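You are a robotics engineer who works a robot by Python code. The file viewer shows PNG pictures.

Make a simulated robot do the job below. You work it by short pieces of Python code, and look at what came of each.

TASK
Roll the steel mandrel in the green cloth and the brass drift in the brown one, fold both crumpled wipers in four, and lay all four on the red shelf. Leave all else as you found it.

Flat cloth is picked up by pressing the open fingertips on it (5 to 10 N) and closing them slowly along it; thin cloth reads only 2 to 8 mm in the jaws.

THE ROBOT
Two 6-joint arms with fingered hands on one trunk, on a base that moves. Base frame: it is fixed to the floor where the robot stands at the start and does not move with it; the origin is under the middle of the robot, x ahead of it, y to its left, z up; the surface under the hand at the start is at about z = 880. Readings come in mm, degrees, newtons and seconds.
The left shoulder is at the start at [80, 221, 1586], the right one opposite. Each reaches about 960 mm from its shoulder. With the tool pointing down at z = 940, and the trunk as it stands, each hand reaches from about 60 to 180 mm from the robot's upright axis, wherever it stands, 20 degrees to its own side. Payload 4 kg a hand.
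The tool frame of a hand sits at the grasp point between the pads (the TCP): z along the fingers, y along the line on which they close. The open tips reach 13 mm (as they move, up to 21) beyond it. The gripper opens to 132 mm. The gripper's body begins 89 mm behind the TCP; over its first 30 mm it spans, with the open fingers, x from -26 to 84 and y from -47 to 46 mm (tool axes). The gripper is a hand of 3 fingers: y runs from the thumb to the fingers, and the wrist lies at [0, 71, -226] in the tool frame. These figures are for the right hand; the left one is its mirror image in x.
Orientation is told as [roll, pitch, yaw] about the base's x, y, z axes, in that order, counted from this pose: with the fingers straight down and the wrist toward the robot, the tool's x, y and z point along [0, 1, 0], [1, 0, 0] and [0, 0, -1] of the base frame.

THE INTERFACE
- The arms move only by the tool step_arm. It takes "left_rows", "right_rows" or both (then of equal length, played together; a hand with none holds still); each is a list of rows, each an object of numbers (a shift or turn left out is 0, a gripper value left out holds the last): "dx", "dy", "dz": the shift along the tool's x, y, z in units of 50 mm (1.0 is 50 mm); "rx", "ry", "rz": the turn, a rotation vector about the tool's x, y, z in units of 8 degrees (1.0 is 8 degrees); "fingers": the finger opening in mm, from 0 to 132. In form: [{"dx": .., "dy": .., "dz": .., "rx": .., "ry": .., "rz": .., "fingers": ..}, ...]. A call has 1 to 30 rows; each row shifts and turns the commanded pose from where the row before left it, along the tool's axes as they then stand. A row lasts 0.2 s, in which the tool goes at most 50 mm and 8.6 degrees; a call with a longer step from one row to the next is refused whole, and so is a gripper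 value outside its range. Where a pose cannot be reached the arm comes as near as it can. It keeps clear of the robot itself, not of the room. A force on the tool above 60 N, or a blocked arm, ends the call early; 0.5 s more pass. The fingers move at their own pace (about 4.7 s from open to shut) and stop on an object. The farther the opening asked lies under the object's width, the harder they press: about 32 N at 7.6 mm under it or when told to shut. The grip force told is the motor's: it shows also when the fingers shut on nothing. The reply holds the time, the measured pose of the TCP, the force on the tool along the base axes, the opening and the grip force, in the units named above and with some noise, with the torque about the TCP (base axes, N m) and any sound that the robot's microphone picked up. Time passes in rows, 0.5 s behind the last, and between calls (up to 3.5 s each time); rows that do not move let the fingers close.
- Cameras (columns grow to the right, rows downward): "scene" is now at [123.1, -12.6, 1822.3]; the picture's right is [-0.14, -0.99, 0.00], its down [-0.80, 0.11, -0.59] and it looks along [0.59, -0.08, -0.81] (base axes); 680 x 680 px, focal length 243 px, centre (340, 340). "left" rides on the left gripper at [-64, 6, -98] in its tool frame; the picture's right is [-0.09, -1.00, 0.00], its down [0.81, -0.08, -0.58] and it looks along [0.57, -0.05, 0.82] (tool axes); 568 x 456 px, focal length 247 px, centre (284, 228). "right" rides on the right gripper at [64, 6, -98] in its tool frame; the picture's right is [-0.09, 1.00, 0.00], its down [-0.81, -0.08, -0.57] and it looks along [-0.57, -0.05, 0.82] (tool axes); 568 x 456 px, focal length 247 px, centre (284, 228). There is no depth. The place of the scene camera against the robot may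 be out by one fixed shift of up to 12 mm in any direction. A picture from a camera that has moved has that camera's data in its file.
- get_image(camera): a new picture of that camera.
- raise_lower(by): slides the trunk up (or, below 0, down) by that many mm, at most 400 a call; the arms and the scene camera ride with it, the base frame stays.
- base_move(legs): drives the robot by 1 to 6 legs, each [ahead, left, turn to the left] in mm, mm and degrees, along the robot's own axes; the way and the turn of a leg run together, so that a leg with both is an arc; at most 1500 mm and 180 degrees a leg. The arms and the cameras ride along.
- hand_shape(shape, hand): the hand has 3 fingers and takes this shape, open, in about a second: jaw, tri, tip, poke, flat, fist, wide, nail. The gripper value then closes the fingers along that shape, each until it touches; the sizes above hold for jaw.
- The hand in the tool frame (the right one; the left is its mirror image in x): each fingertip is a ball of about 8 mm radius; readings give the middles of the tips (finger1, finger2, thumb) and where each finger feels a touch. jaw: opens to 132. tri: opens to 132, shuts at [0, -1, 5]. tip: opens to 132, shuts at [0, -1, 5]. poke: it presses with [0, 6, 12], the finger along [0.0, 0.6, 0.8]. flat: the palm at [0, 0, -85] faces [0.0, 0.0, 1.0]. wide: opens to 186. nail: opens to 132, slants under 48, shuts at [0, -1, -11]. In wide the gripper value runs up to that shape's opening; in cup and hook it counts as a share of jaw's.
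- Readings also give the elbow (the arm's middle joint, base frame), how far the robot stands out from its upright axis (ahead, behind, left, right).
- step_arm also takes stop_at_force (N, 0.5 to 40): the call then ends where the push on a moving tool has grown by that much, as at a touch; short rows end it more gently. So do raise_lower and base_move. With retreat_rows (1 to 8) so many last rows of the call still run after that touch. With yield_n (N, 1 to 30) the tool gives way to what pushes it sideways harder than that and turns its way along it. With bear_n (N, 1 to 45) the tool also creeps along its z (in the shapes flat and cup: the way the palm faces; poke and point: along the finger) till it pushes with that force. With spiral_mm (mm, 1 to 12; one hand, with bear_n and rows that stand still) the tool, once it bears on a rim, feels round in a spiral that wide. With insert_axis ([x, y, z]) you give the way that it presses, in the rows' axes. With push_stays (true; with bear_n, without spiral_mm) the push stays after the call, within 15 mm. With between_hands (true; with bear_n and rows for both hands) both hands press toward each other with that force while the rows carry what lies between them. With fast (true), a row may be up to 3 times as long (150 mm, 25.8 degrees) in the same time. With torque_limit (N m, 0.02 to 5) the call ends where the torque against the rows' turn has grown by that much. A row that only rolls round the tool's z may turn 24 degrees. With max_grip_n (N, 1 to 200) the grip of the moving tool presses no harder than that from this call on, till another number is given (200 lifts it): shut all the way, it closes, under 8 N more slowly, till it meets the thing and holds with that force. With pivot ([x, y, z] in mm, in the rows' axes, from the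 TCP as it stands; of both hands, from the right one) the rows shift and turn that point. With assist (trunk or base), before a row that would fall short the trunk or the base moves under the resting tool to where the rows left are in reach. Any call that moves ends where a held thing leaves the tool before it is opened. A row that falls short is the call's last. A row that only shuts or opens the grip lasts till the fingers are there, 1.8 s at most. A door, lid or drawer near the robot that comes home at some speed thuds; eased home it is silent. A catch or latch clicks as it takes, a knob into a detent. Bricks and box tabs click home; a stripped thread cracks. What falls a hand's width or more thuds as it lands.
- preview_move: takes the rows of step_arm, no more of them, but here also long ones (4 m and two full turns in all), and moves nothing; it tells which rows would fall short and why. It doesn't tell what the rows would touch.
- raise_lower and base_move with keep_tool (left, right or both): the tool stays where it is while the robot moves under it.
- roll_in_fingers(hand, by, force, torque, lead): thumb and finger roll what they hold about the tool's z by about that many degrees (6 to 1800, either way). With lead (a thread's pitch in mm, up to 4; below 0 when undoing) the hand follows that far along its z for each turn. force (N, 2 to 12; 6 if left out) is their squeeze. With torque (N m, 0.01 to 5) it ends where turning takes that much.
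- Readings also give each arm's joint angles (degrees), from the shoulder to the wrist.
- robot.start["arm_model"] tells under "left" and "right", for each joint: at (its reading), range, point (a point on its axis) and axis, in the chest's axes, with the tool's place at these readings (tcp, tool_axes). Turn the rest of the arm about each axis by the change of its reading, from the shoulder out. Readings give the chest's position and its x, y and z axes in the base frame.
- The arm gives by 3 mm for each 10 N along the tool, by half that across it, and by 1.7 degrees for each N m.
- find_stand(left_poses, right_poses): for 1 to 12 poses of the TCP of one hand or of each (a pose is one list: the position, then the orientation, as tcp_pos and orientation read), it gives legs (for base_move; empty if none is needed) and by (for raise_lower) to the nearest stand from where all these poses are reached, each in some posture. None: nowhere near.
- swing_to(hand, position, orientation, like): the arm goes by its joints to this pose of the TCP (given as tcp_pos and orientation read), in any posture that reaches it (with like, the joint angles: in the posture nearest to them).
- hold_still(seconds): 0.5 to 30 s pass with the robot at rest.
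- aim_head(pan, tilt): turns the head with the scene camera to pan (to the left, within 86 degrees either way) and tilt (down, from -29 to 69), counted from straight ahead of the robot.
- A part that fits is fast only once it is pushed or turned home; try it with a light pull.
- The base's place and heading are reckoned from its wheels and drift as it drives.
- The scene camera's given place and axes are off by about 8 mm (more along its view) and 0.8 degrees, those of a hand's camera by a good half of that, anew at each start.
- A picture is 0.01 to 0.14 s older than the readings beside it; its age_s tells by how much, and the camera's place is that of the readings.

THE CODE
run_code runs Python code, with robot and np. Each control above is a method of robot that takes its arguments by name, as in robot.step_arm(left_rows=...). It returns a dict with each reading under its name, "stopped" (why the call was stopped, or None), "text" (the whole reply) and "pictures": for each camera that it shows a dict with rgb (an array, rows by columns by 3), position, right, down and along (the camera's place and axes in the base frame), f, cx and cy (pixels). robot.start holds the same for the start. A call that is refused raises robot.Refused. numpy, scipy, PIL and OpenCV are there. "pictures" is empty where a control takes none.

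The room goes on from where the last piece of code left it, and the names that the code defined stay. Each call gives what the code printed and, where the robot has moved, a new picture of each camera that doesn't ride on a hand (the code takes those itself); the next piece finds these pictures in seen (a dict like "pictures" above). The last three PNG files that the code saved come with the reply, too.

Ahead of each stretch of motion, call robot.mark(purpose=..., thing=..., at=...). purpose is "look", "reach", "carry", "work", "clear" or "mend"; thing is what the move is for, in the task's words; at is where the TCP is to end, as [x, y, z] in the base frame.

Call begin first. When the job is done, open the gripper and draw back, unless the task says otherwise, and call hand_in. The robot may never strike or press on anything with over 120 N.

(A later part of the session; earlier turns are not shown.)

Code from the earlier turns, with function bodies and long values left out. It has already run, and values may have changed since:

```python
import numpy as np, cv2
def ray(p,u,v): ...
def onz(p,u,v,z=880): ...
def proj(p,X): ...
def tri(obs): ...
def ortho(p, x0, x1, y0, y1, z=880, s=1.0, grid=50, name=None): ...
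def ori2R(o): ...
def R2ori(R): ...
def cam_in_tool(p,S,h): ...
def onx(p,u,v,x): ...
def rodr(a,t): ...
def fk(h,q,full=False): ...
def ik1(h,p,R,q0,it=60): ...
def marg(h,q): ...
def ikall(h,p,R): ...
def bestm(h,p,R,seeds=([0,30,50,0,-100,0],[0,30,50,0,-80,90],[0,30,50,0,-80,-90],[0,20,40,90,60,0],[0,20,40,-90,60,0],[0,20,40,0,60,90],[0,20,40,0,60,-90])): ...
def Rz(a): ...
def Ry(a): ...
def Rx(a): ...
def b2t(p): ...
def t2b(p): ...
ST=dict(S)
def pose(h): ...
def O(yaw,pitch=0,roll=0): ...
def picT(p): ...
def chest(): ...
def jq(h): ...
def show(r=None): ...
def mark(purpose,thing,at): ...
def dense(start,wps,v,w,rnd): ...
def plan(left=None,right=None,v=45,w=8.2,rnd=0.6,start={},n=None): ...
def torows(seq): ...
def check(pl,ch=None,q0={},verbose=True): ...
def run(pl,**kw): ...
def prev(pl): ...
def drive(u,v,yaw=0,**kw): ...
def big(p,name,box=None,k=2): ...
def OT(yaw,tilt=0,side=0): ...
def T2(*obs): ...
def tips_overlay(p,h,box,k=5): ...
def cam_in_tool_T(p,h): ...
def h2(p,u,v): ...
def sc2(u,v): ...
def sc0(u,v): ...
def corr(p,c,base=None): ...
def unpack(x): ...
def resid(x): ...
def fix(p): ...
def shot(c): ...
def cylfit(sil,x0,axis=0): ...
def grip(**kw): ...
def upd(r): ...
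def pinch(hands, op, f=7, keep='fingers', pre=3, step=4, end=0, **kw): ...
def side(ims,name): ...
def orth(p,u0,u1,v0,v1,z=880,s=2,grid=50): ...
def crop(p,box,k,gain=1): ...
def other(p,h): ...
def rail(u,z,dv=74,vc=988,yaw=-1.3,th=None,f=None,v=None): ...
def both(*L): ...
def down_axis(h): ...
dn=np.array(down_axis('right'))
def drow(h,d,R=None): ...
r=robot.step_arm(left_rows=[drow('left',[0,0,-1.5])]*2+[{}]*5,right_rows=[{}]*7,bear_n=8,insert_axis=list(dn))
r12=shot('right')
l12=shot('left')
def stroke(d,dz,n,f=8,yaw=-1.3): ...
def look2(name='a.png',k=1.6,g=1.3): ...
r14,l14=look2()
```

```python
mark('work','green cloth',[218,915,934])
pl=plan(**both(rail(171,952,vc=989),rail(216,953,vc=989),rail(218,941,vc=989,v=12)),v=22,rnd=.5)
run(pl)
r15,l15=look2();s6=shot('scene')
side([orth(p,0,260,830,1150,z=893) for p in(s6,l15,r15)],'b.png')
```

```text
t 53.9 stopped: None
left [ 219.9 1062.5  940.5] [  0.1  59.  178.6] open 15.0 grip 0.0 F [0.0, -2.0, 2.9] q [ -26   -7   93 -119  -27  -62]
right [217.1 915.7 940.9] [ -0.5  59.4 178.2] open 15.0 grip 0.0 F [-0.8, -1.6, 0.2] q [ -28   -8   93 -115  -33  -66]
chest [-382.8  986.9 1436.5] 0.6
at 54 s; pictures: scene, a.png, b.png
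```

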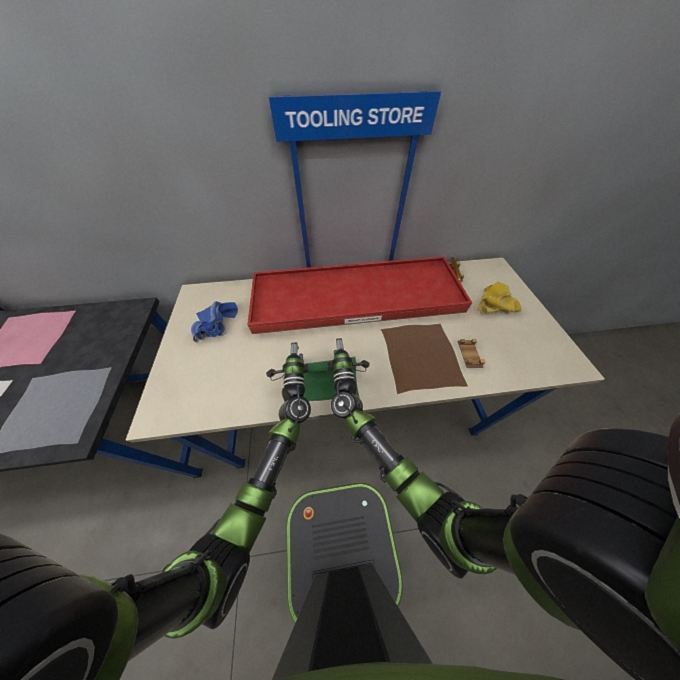

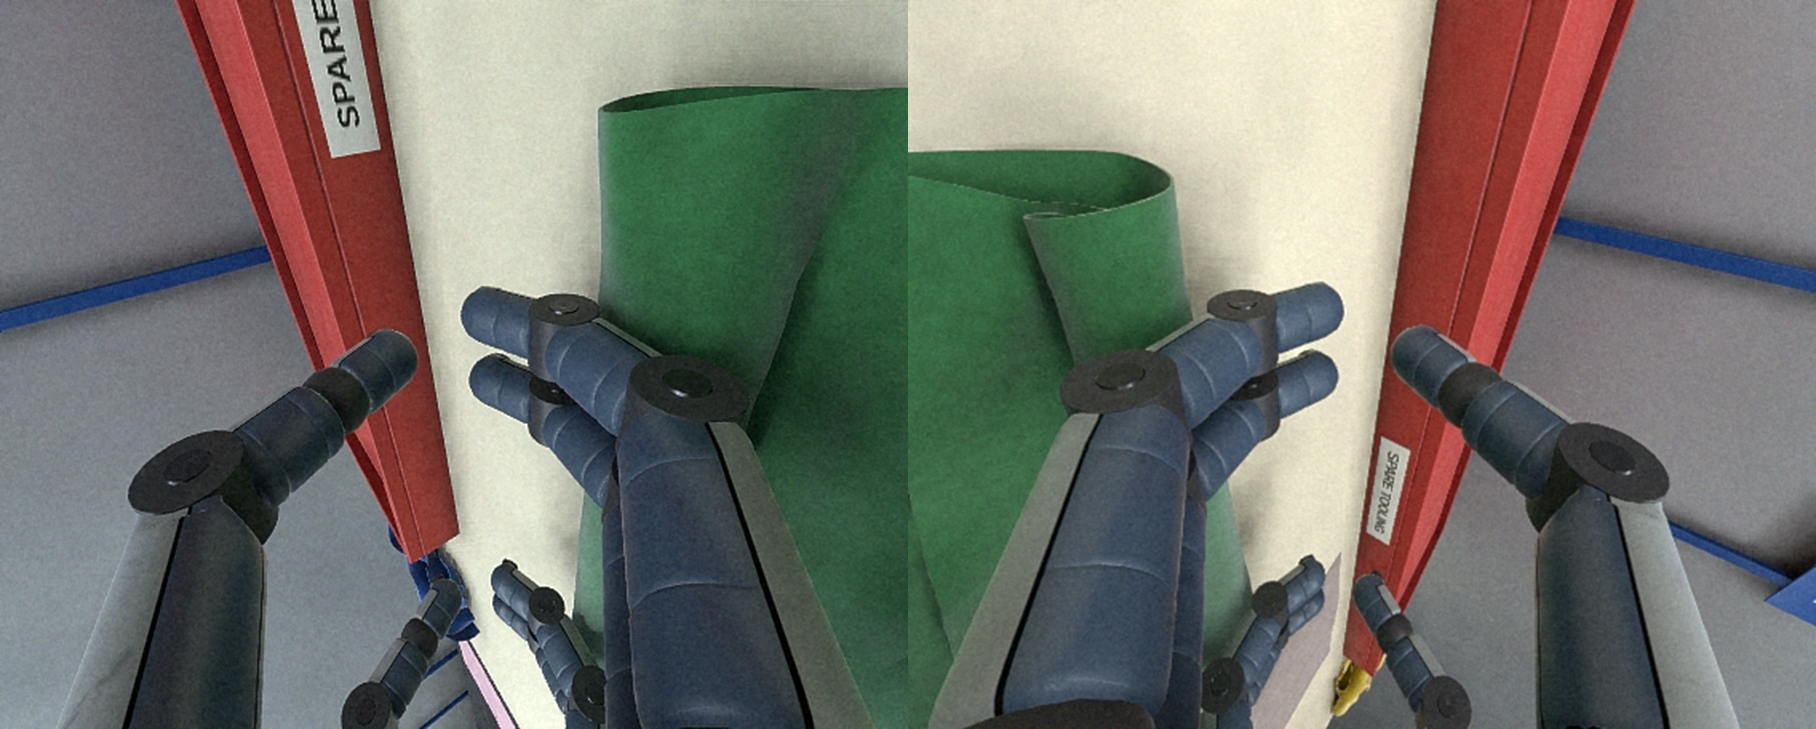

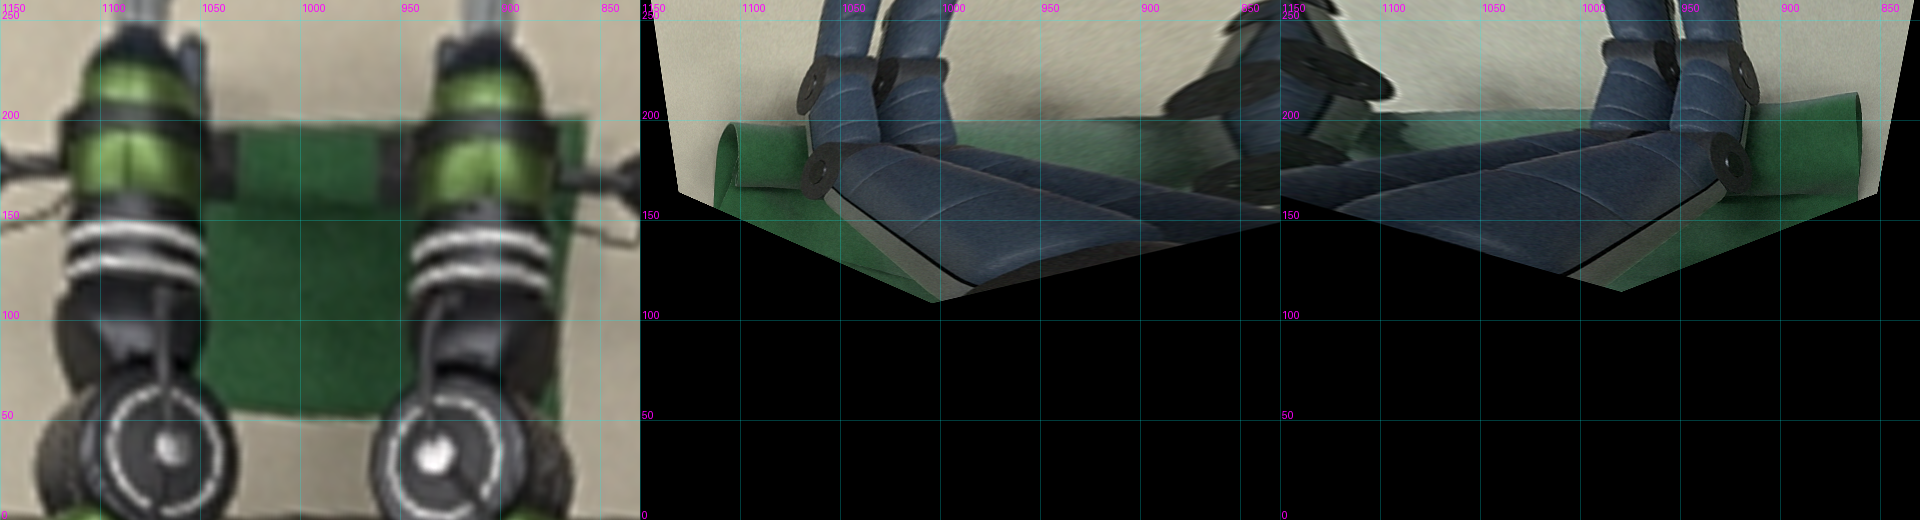

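```python
pl=plan(**both(rail(234,941,vc=989),rail(235,932.5,vc=989,v=8)),v=14,rnd=.4)
run(pl)
r=robot.step_arm(left_rows=[{}]*4,right_rows=[{}]*4,bear_n=9,insert_axis=down_axis('right'));show(r)
print(ST.get('left_touch'),ST.get('right_touch'),ST['left_torque'],ST['right_torque'])
r16,l16=look2()
side([orth(p,100,260,830,1150,z=893) for p in(l14,r14)],'b.png')
```

```text
t 55.4 stopped: None
left [ 236.3 1063.3  932.9] [  0.1  59.  178.7] open 14.8 grip 0.1 F [-0.6, -1.9, 4.6] q [ -25   -5   90 -123  -27  -58]
right [232.5 915.2 932.9] [  0.3  58.7 178.8] open 15.0 grip 0.1 F [0.1, -1.8, 2.5] q [ -26   -5   90 -116  -32  -64]
chest [-383.   986.8 1436.5] 0.6
t 56.9 stopped: None
left [ 236.2 1063.4  931.5] [  0.2  58.7 178.8] open 14.2 grip 0.0 F [0.1, -2.1, 8.8] q [ -25   -5   89 -122  -27  -58]
right [232.3 915.2 931.2] [  0.3  58.4 178.8] open 13.0 grip 0.1 F [0.7, -2.4, 9.0] q [ -26   -5   90 -116  -31  -65]
chest [-384.2  986.7 1436.6] 0.6
[[-9.5, 47.6, -30.1], [11.1, 48.6, -28.8], None] [[11.5, 45.7, -25.7], [-12.3, 45.7, -27.2], None] [0.18, 0.62, 0.29] [0.13, 0.49, 0.28]
at 57 s; pictures: scene, a.png, b.png
```

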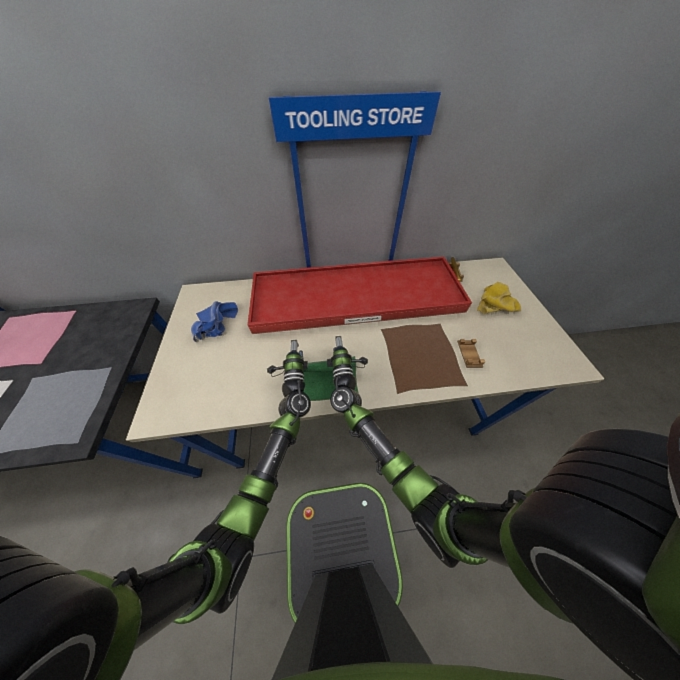

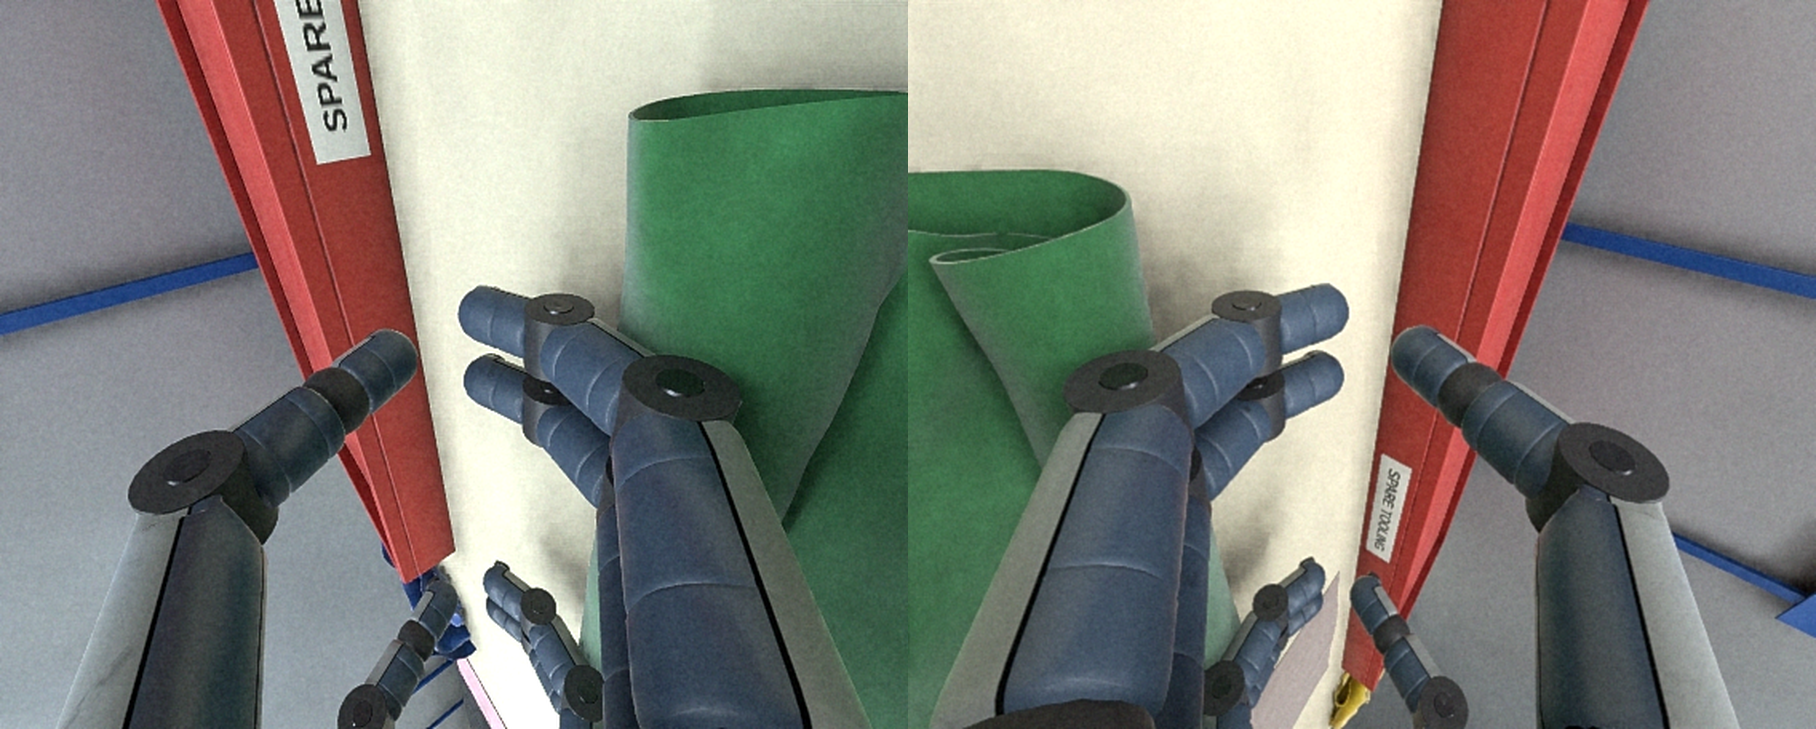

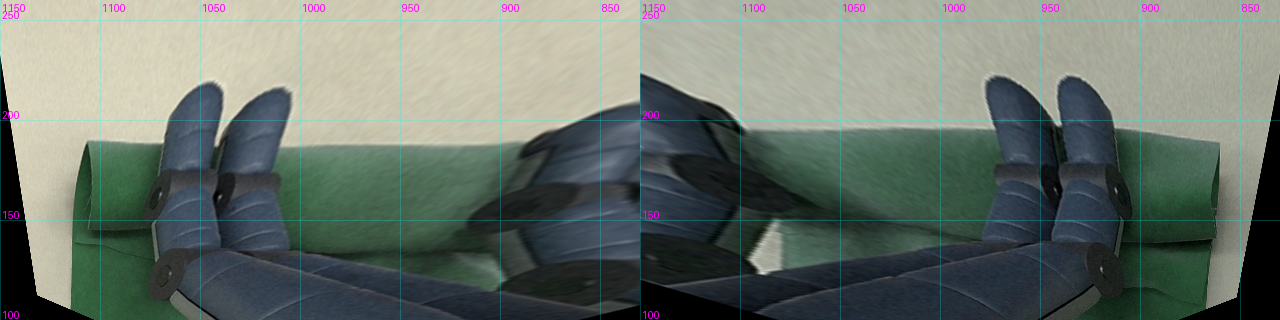

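```python
def cpos(h):
    t=ST.get(h+'_touch');p,R=pose(h)
    if not t: return None
    t=[x for x in t if x];return p+R@np.mean(t,axis=0)
RAILX=[-56,-48,-27,-23,-8,-3];RAILZ=[-2.0,0,4.3,4.3,-0.8,-2.5]
def stroke2(c0,c1,f=9,yaw=-1.3,sp=7.5):
    d=2*(c1-c0)*1.04;n=max(3,int(np.ceil(d/sp)));s=np.linspace(0,1,n+1)
    z=np.interp(c0+(c1-c0)*s,RAILX,RAILZ);rows={}
    for h in('left','right'): rows[h+'_rows']=[drow(h,Rz(yaw)@np.array([-d/n,0,z[i+1]-z[i]])) for i in range(n)]
    r=robot.step_arm(**rows,bear_n=f,insert_axis=down_axis('right'));show(r)
    print('contacts',cpos('left'),cpos('right'),ST['left_torque'],ST['right_torque']);return r
mark('work','green cloth',[148,915,931])
stroke2(-48,-7)
r17,l17=look2()
```

```text
t 60.0 stopped: None
left [ 150.7 1064.5  932.6] [  0.4  59.  178.8] open 15.3 grip 0.0 F [-0.3, -2.6, 5.8] q [ -32  -16  100 -118  -34  -63]
right [147.  916.7 931.1] [  0.2  58.9 178.7] open 14.4 grip 0.0 F [-0.4, -2.1, 6.7] q [ -35  -16   99 -113  -40  -68]
chest [-384.8  986.5 1436.5] 0.6
contacts [ 143.1 1054.2  906.8] None [0.17, 0.35, 0.3] [0.1, 0.13, 0.21]
at 60 s; pictures: scene, a.png
```

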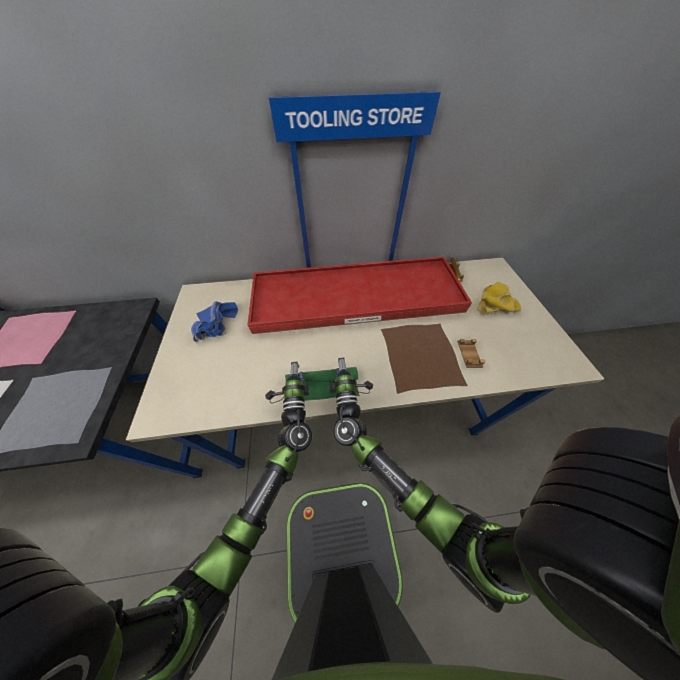

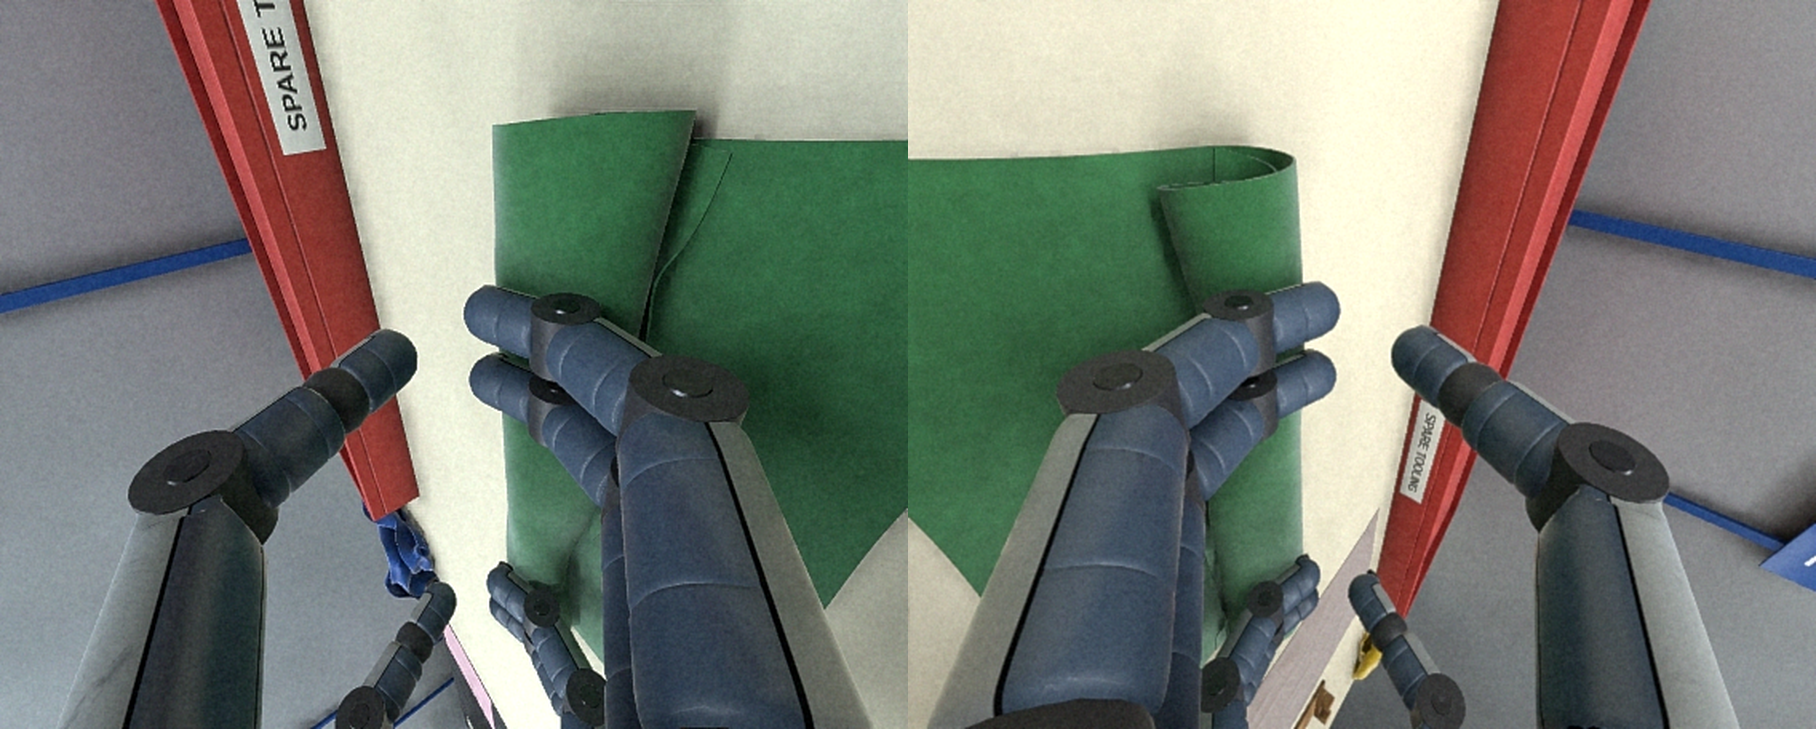

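```python
def reset(out,yaw=-1.3,dzend=-0.5):
    prof=[(0,7),(.12,14),(.42,17),(.74,16),(.95,10),(1,3.5),(1,dzend)]
    def rr(h):
        rows=[];a=(0,0)
        for b in prof:
            rows.append(drow(h,Rz(yaw)@np.array([(b[0]-a[0])*out,0,b[1]-a[1]])));a=b
        return rows
    r=robot.step_arm(right_rows=rr('right')+[{}]*8,left_rows=[{}]*8+rr('left'));show(r)
    print('contacts',cpos('left'),cpos('right'),ST['left_torque'],ST['right_torque'])
mark('work','green cloth',[196,915,931])
reset(48)
r18,l18=look2()
```

```text
t 63.7 stopped: None
left [ 198.3 1064.4  932.4] [  0.3  58.8 178.8] open 13.9 grip 0.0 F [-1.4, -1.3, 7.1] q [ -27  -10   94 -120  -29  -61]
right [196.2 915.8 933. ] [  0.4  58.3 179. ] open 15.1 grip 0.1 F [1.2, -2.8, 13.2] q [ -29  -10   94 -113  -34  -68]
chest [-384.9  986.8 1436.6] 0.6
contacts [ 147.3 1053.5  906.9] [147.3 917.9 906.7] [0.17, 0.59, 0.29] [0.06, 0.62, 0.23]
at 64 s; pictures: scene, a.png
```

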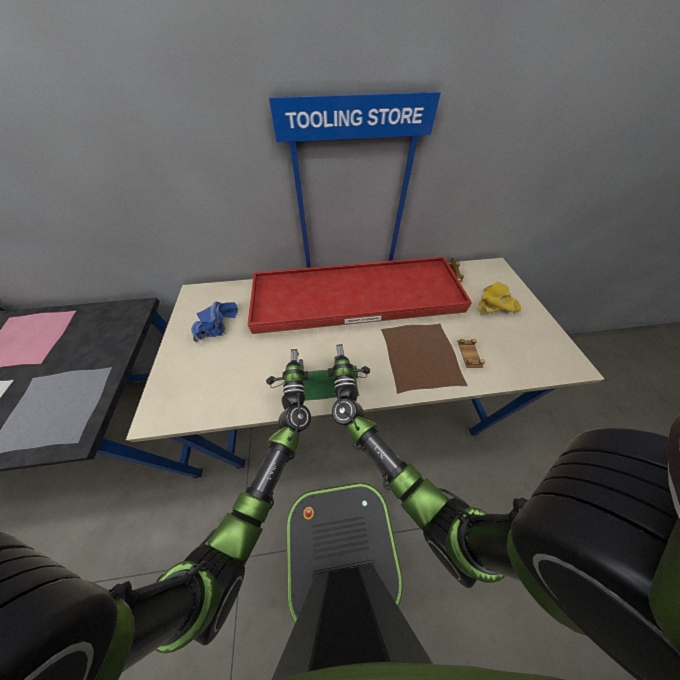

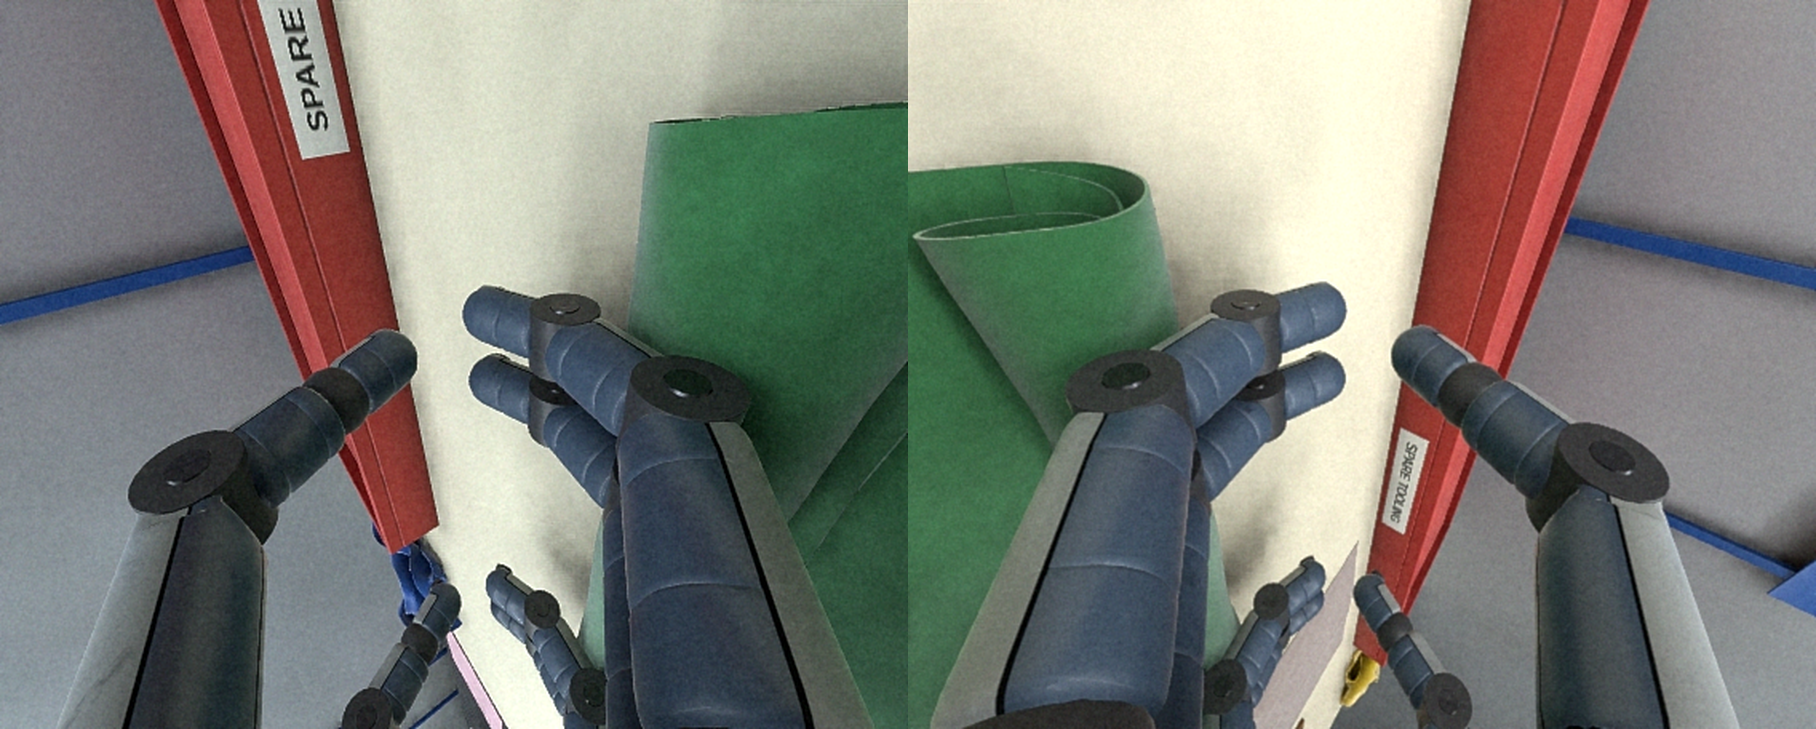

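```python
mark('work','green cloth',[103,917,931])
stroke2(-50,-5)
r19,l19=look2();s7=shot('scene')
side([orth(p,0,200,830,1150,z=893) for p in(s7,l19,r19)],'b.png')
```

```text
t 66.9 stopped: None
left [ 105.5 1065.6  932.2] [  0.5  59.1 179. ] open 14.4 grip 0.0 F [-0.1, -2.2, 8.0] q [ -37  -22  104 -116  -39  -64]
right [101.5 917.9 930.5] [  0.2  58.9 178.7] open 14.0 grip 0.0 F [-0.8, -1.4, 5.9] q [ -41  -21  103 -111  -46  -70]
chest [-385.4  986.7 1436.5] 0.6
contacts None None [0.14, 0.52, 0.27] [0.04, 0.06, 0.1]
at 67 s; pictures: scene, a.png, b.png
```

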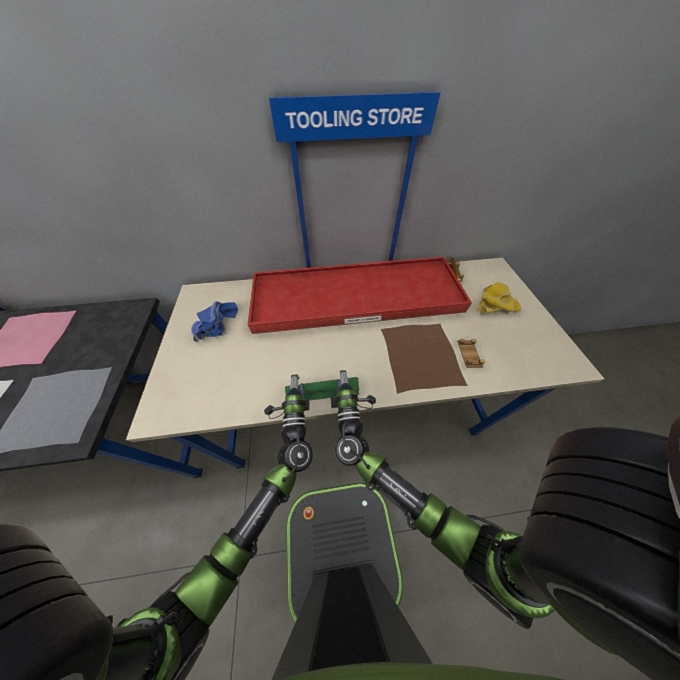

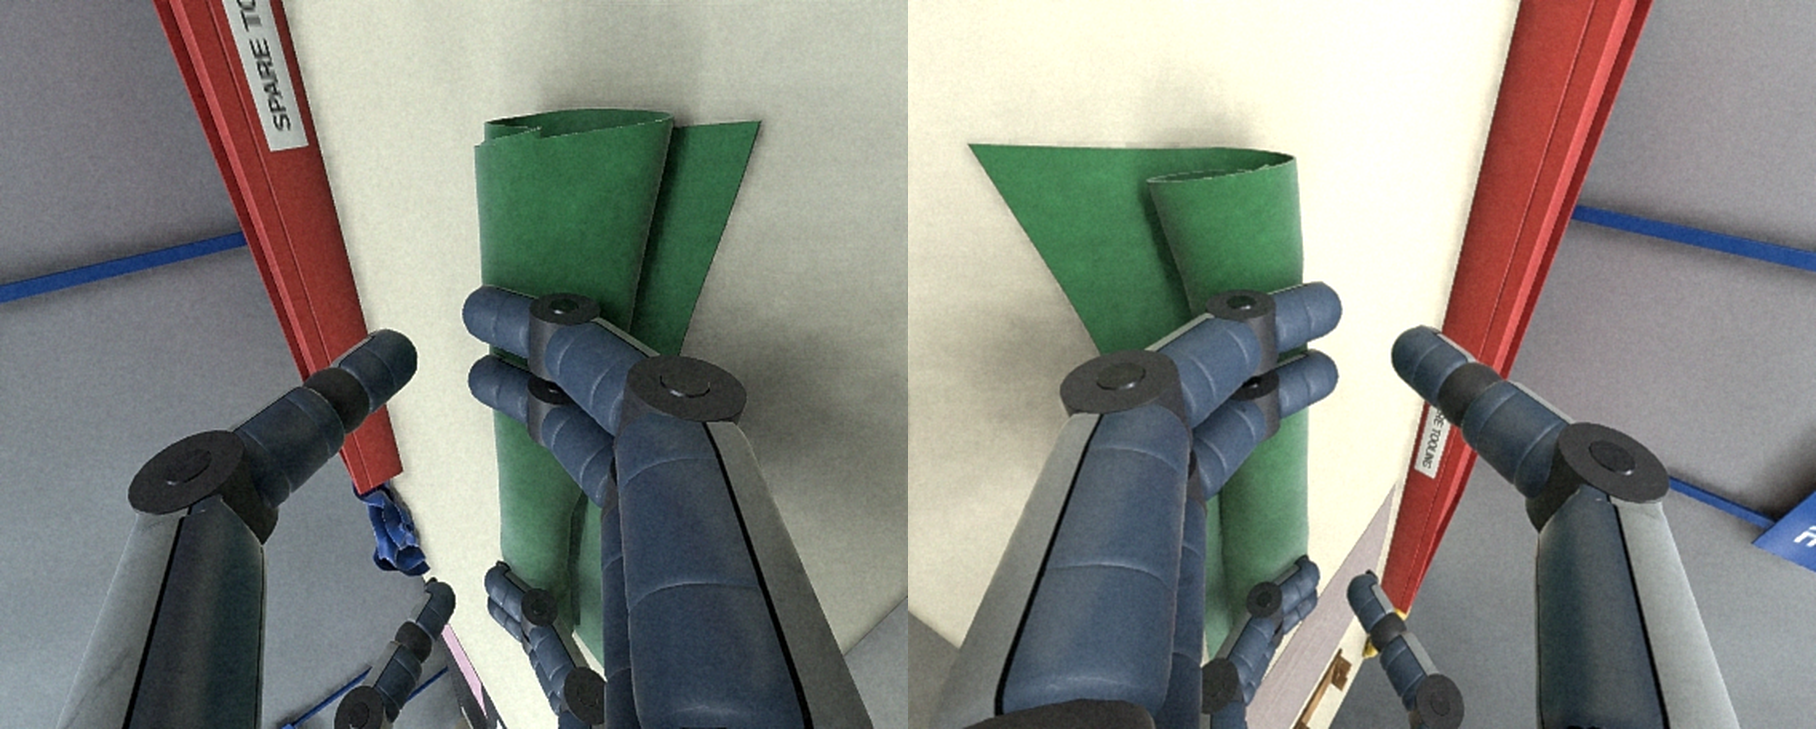

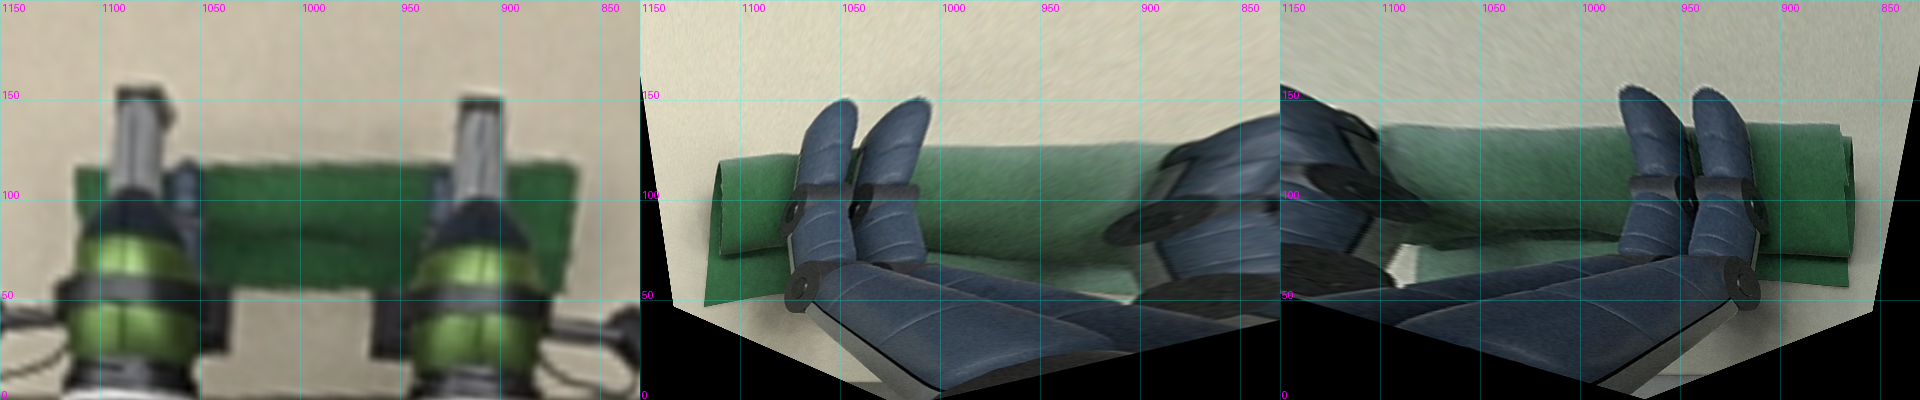

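```python
mark('work','green cloth',[58,918,931])
reset(51,dzend=0)
c=[cpos(h)[0]-pose(h)[0][0] for h in('left','right') if cpos(h) is not None];print(c)
r20,l20=look2()
```

```text
t 70.3 stopped: None
left [ 156.1 1064.8  932.1] [  0.4  58.9 178.8] open 13.7 grip 0.1 F [-1.4, -1.2, 8.4] q [ -31  -16   99 -118  -33  -63]
right [153.5 916.5 932.8] [  0.2  58.3 178.8] open 13.8 grip 0.0 F [1.7, -1.8, 12.0] q [ -34  -15   99 -112  -38  -69]
chest [-385.1  986.9 1436.6] 0.6
contacts None None [0.16, 0.76, 0.26] [0.14, 0.59, 0.2]
[]
at 70 s; pictures: scene, a.png
```

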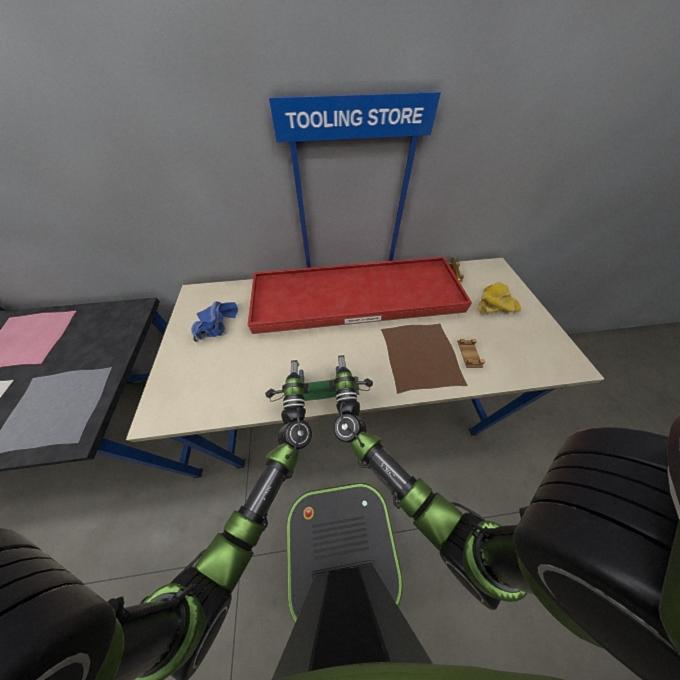

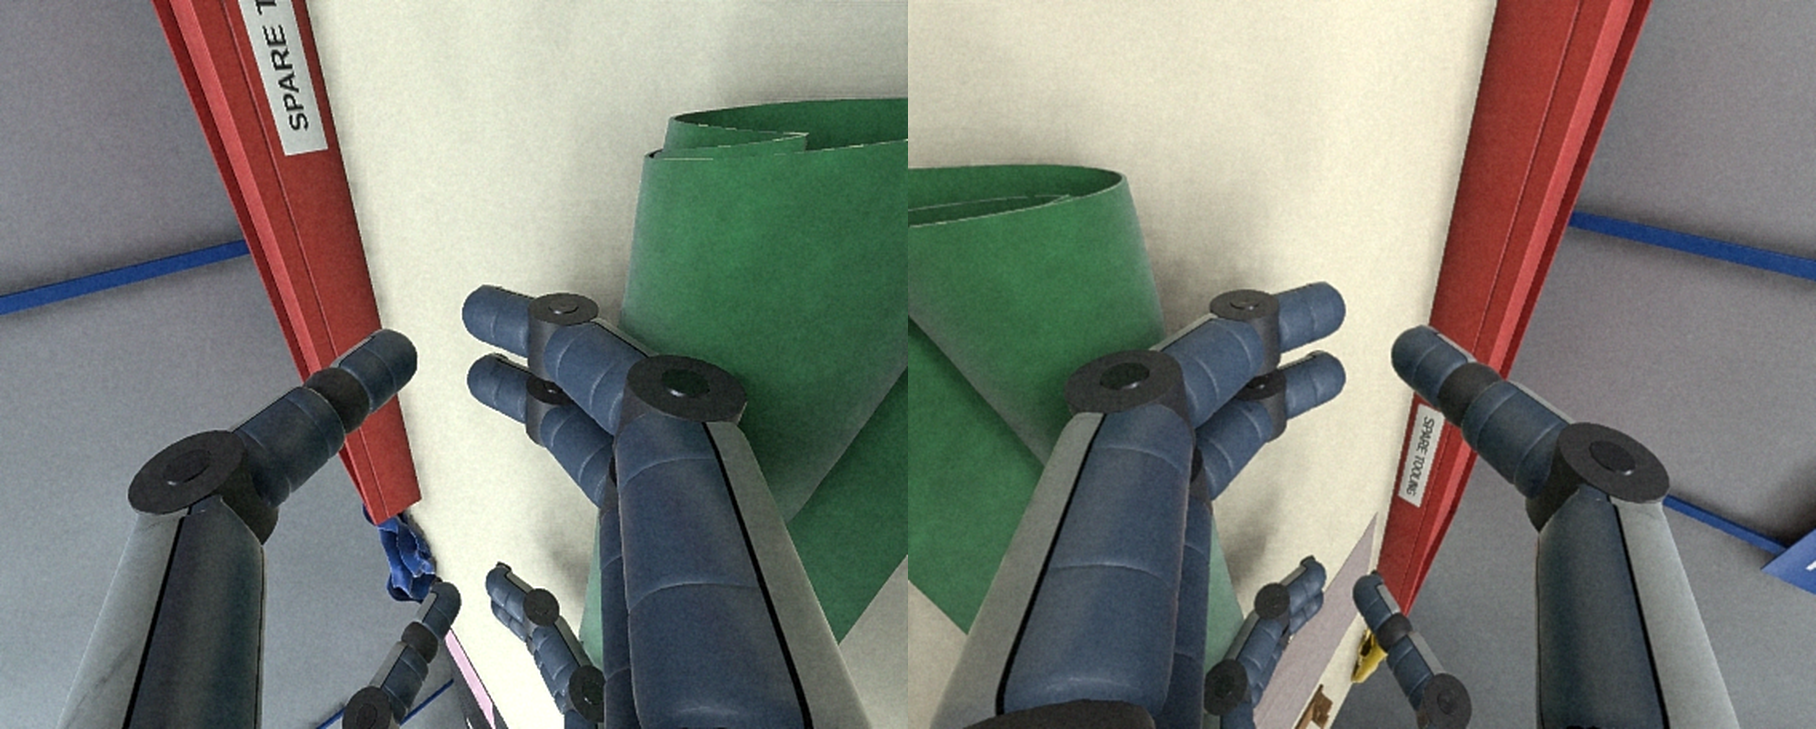

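```python
stroke2(-49,-4.5,sp=7)
r21,l21=look2();s8=shot('scene')
side([orth(p,-20,200,830,1150,z=893) for p in(s8,l21,r21)],'b.png')
```

```text
t 73.8 stopped: None
left [  63.4 1066.6  933.8] [  0.6  59.1 179.1] open 16.1 grip 0.1 F [-0.2, -3.5, 7.7] q [ -44  -27  107 -113  -46  -67]
right [ 59.9 918.9 932.2] [ -0.   58.9 178.6] open 14.7 grip 0.1 F [-0.9, -1.5, 5.9] q [ -49  -25  106 -108  -54  -72]
chest [-385.4  986.6 1436.5] 0.6
contacts [  53.1 1055.4  906.9] None [0.11, 0.4, 0.36] [0.15, 0.16, 0.24]
at 74 s; pictures: scene, a.png, b.png
```

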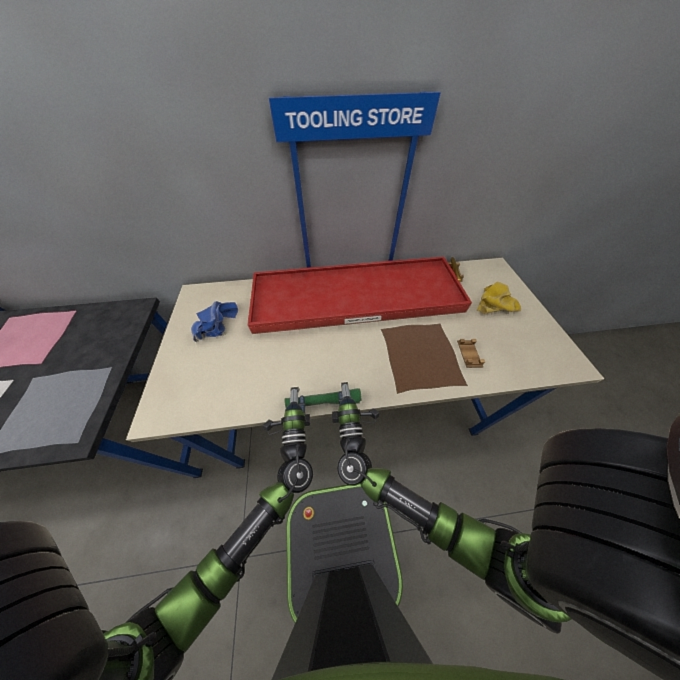

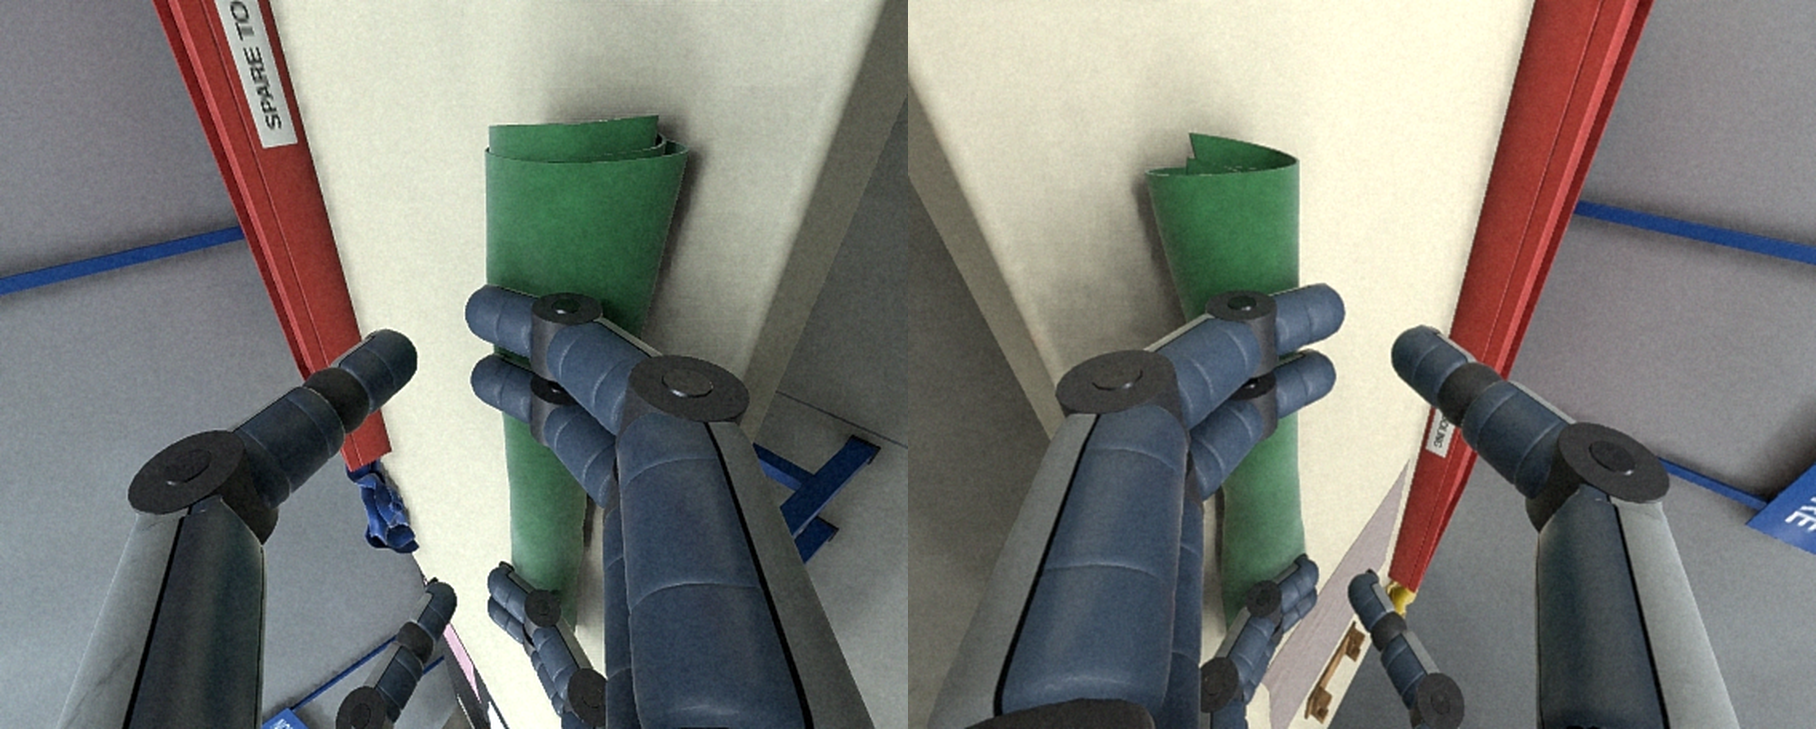

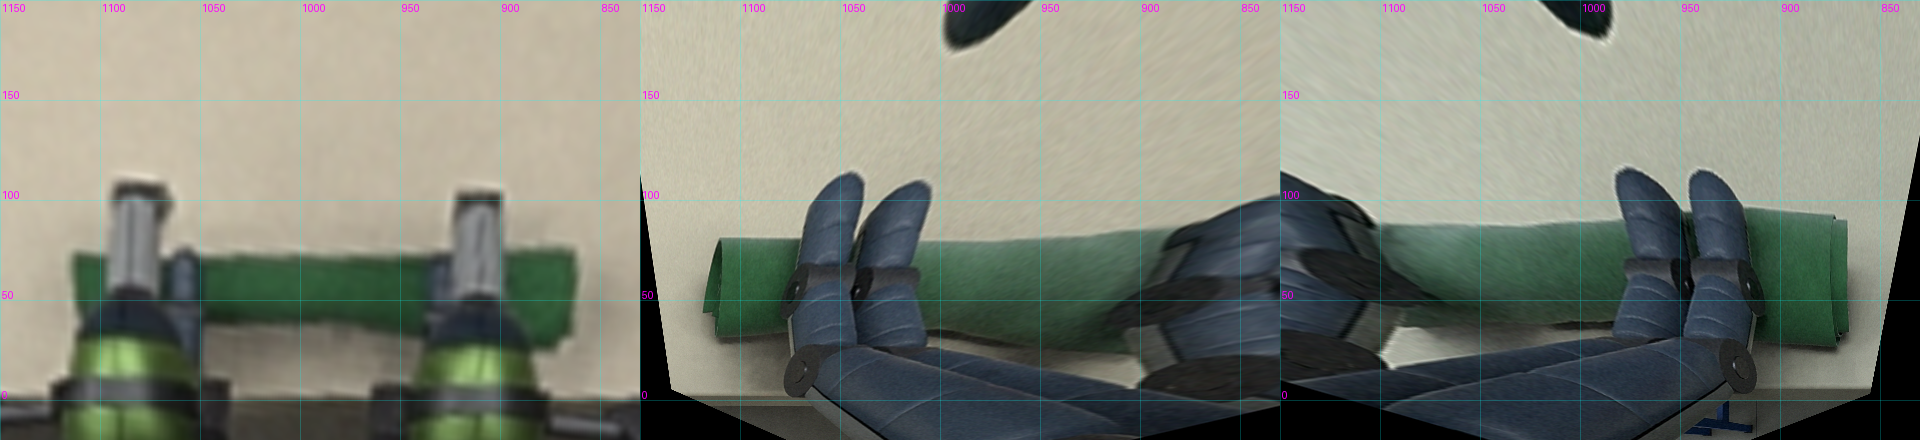

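```python
pl=plan(left=[([63,1064,955],OT(180,54),20),([58,1020,965],OT(180,25),45),([56,992,945],OT(180,2),54),([56,991,896.5],OT(180,0),54,22)],v=30)
check(pl)
pr={'right':[pl['left'][0]]}
mark('reach','green cloth',[56,991,896])
prev(pl)
run(pl)
r22,l22=look2()
```

```text
left rows 13 err 0.0 margin 25.2 jump 17 qend [ -37   -1  107  -23  -73 -144] wrist [ -15.  991. 1117.]
every row is in reach
left fingertips at the last pose, as now bent (base frame): [[619.0, 577.0, 888.0], [616.0, 553.0, 887.0], [649.0, 563.0, 888.0]]
t 76.8 stopped: None
left [ 56.9 991.7 894.4] [  -0.4   -0.3 -179.9] open 53.2 grip 0.0 F [0.3, 0.1, 3.2] q [ -37   -2  108  -24  -74 -144]
right [ 60.8 918.6 930.9] [ -0.   58.9 178.6] open 14.8 grip 0.1 F [-0.5, -1.5, 4.3] q [ -49  -25  106 -108  -54  -71]
chest [-384.   986.5 1436.5] 0.6
at 77 s; pictures: scene, a.png
```

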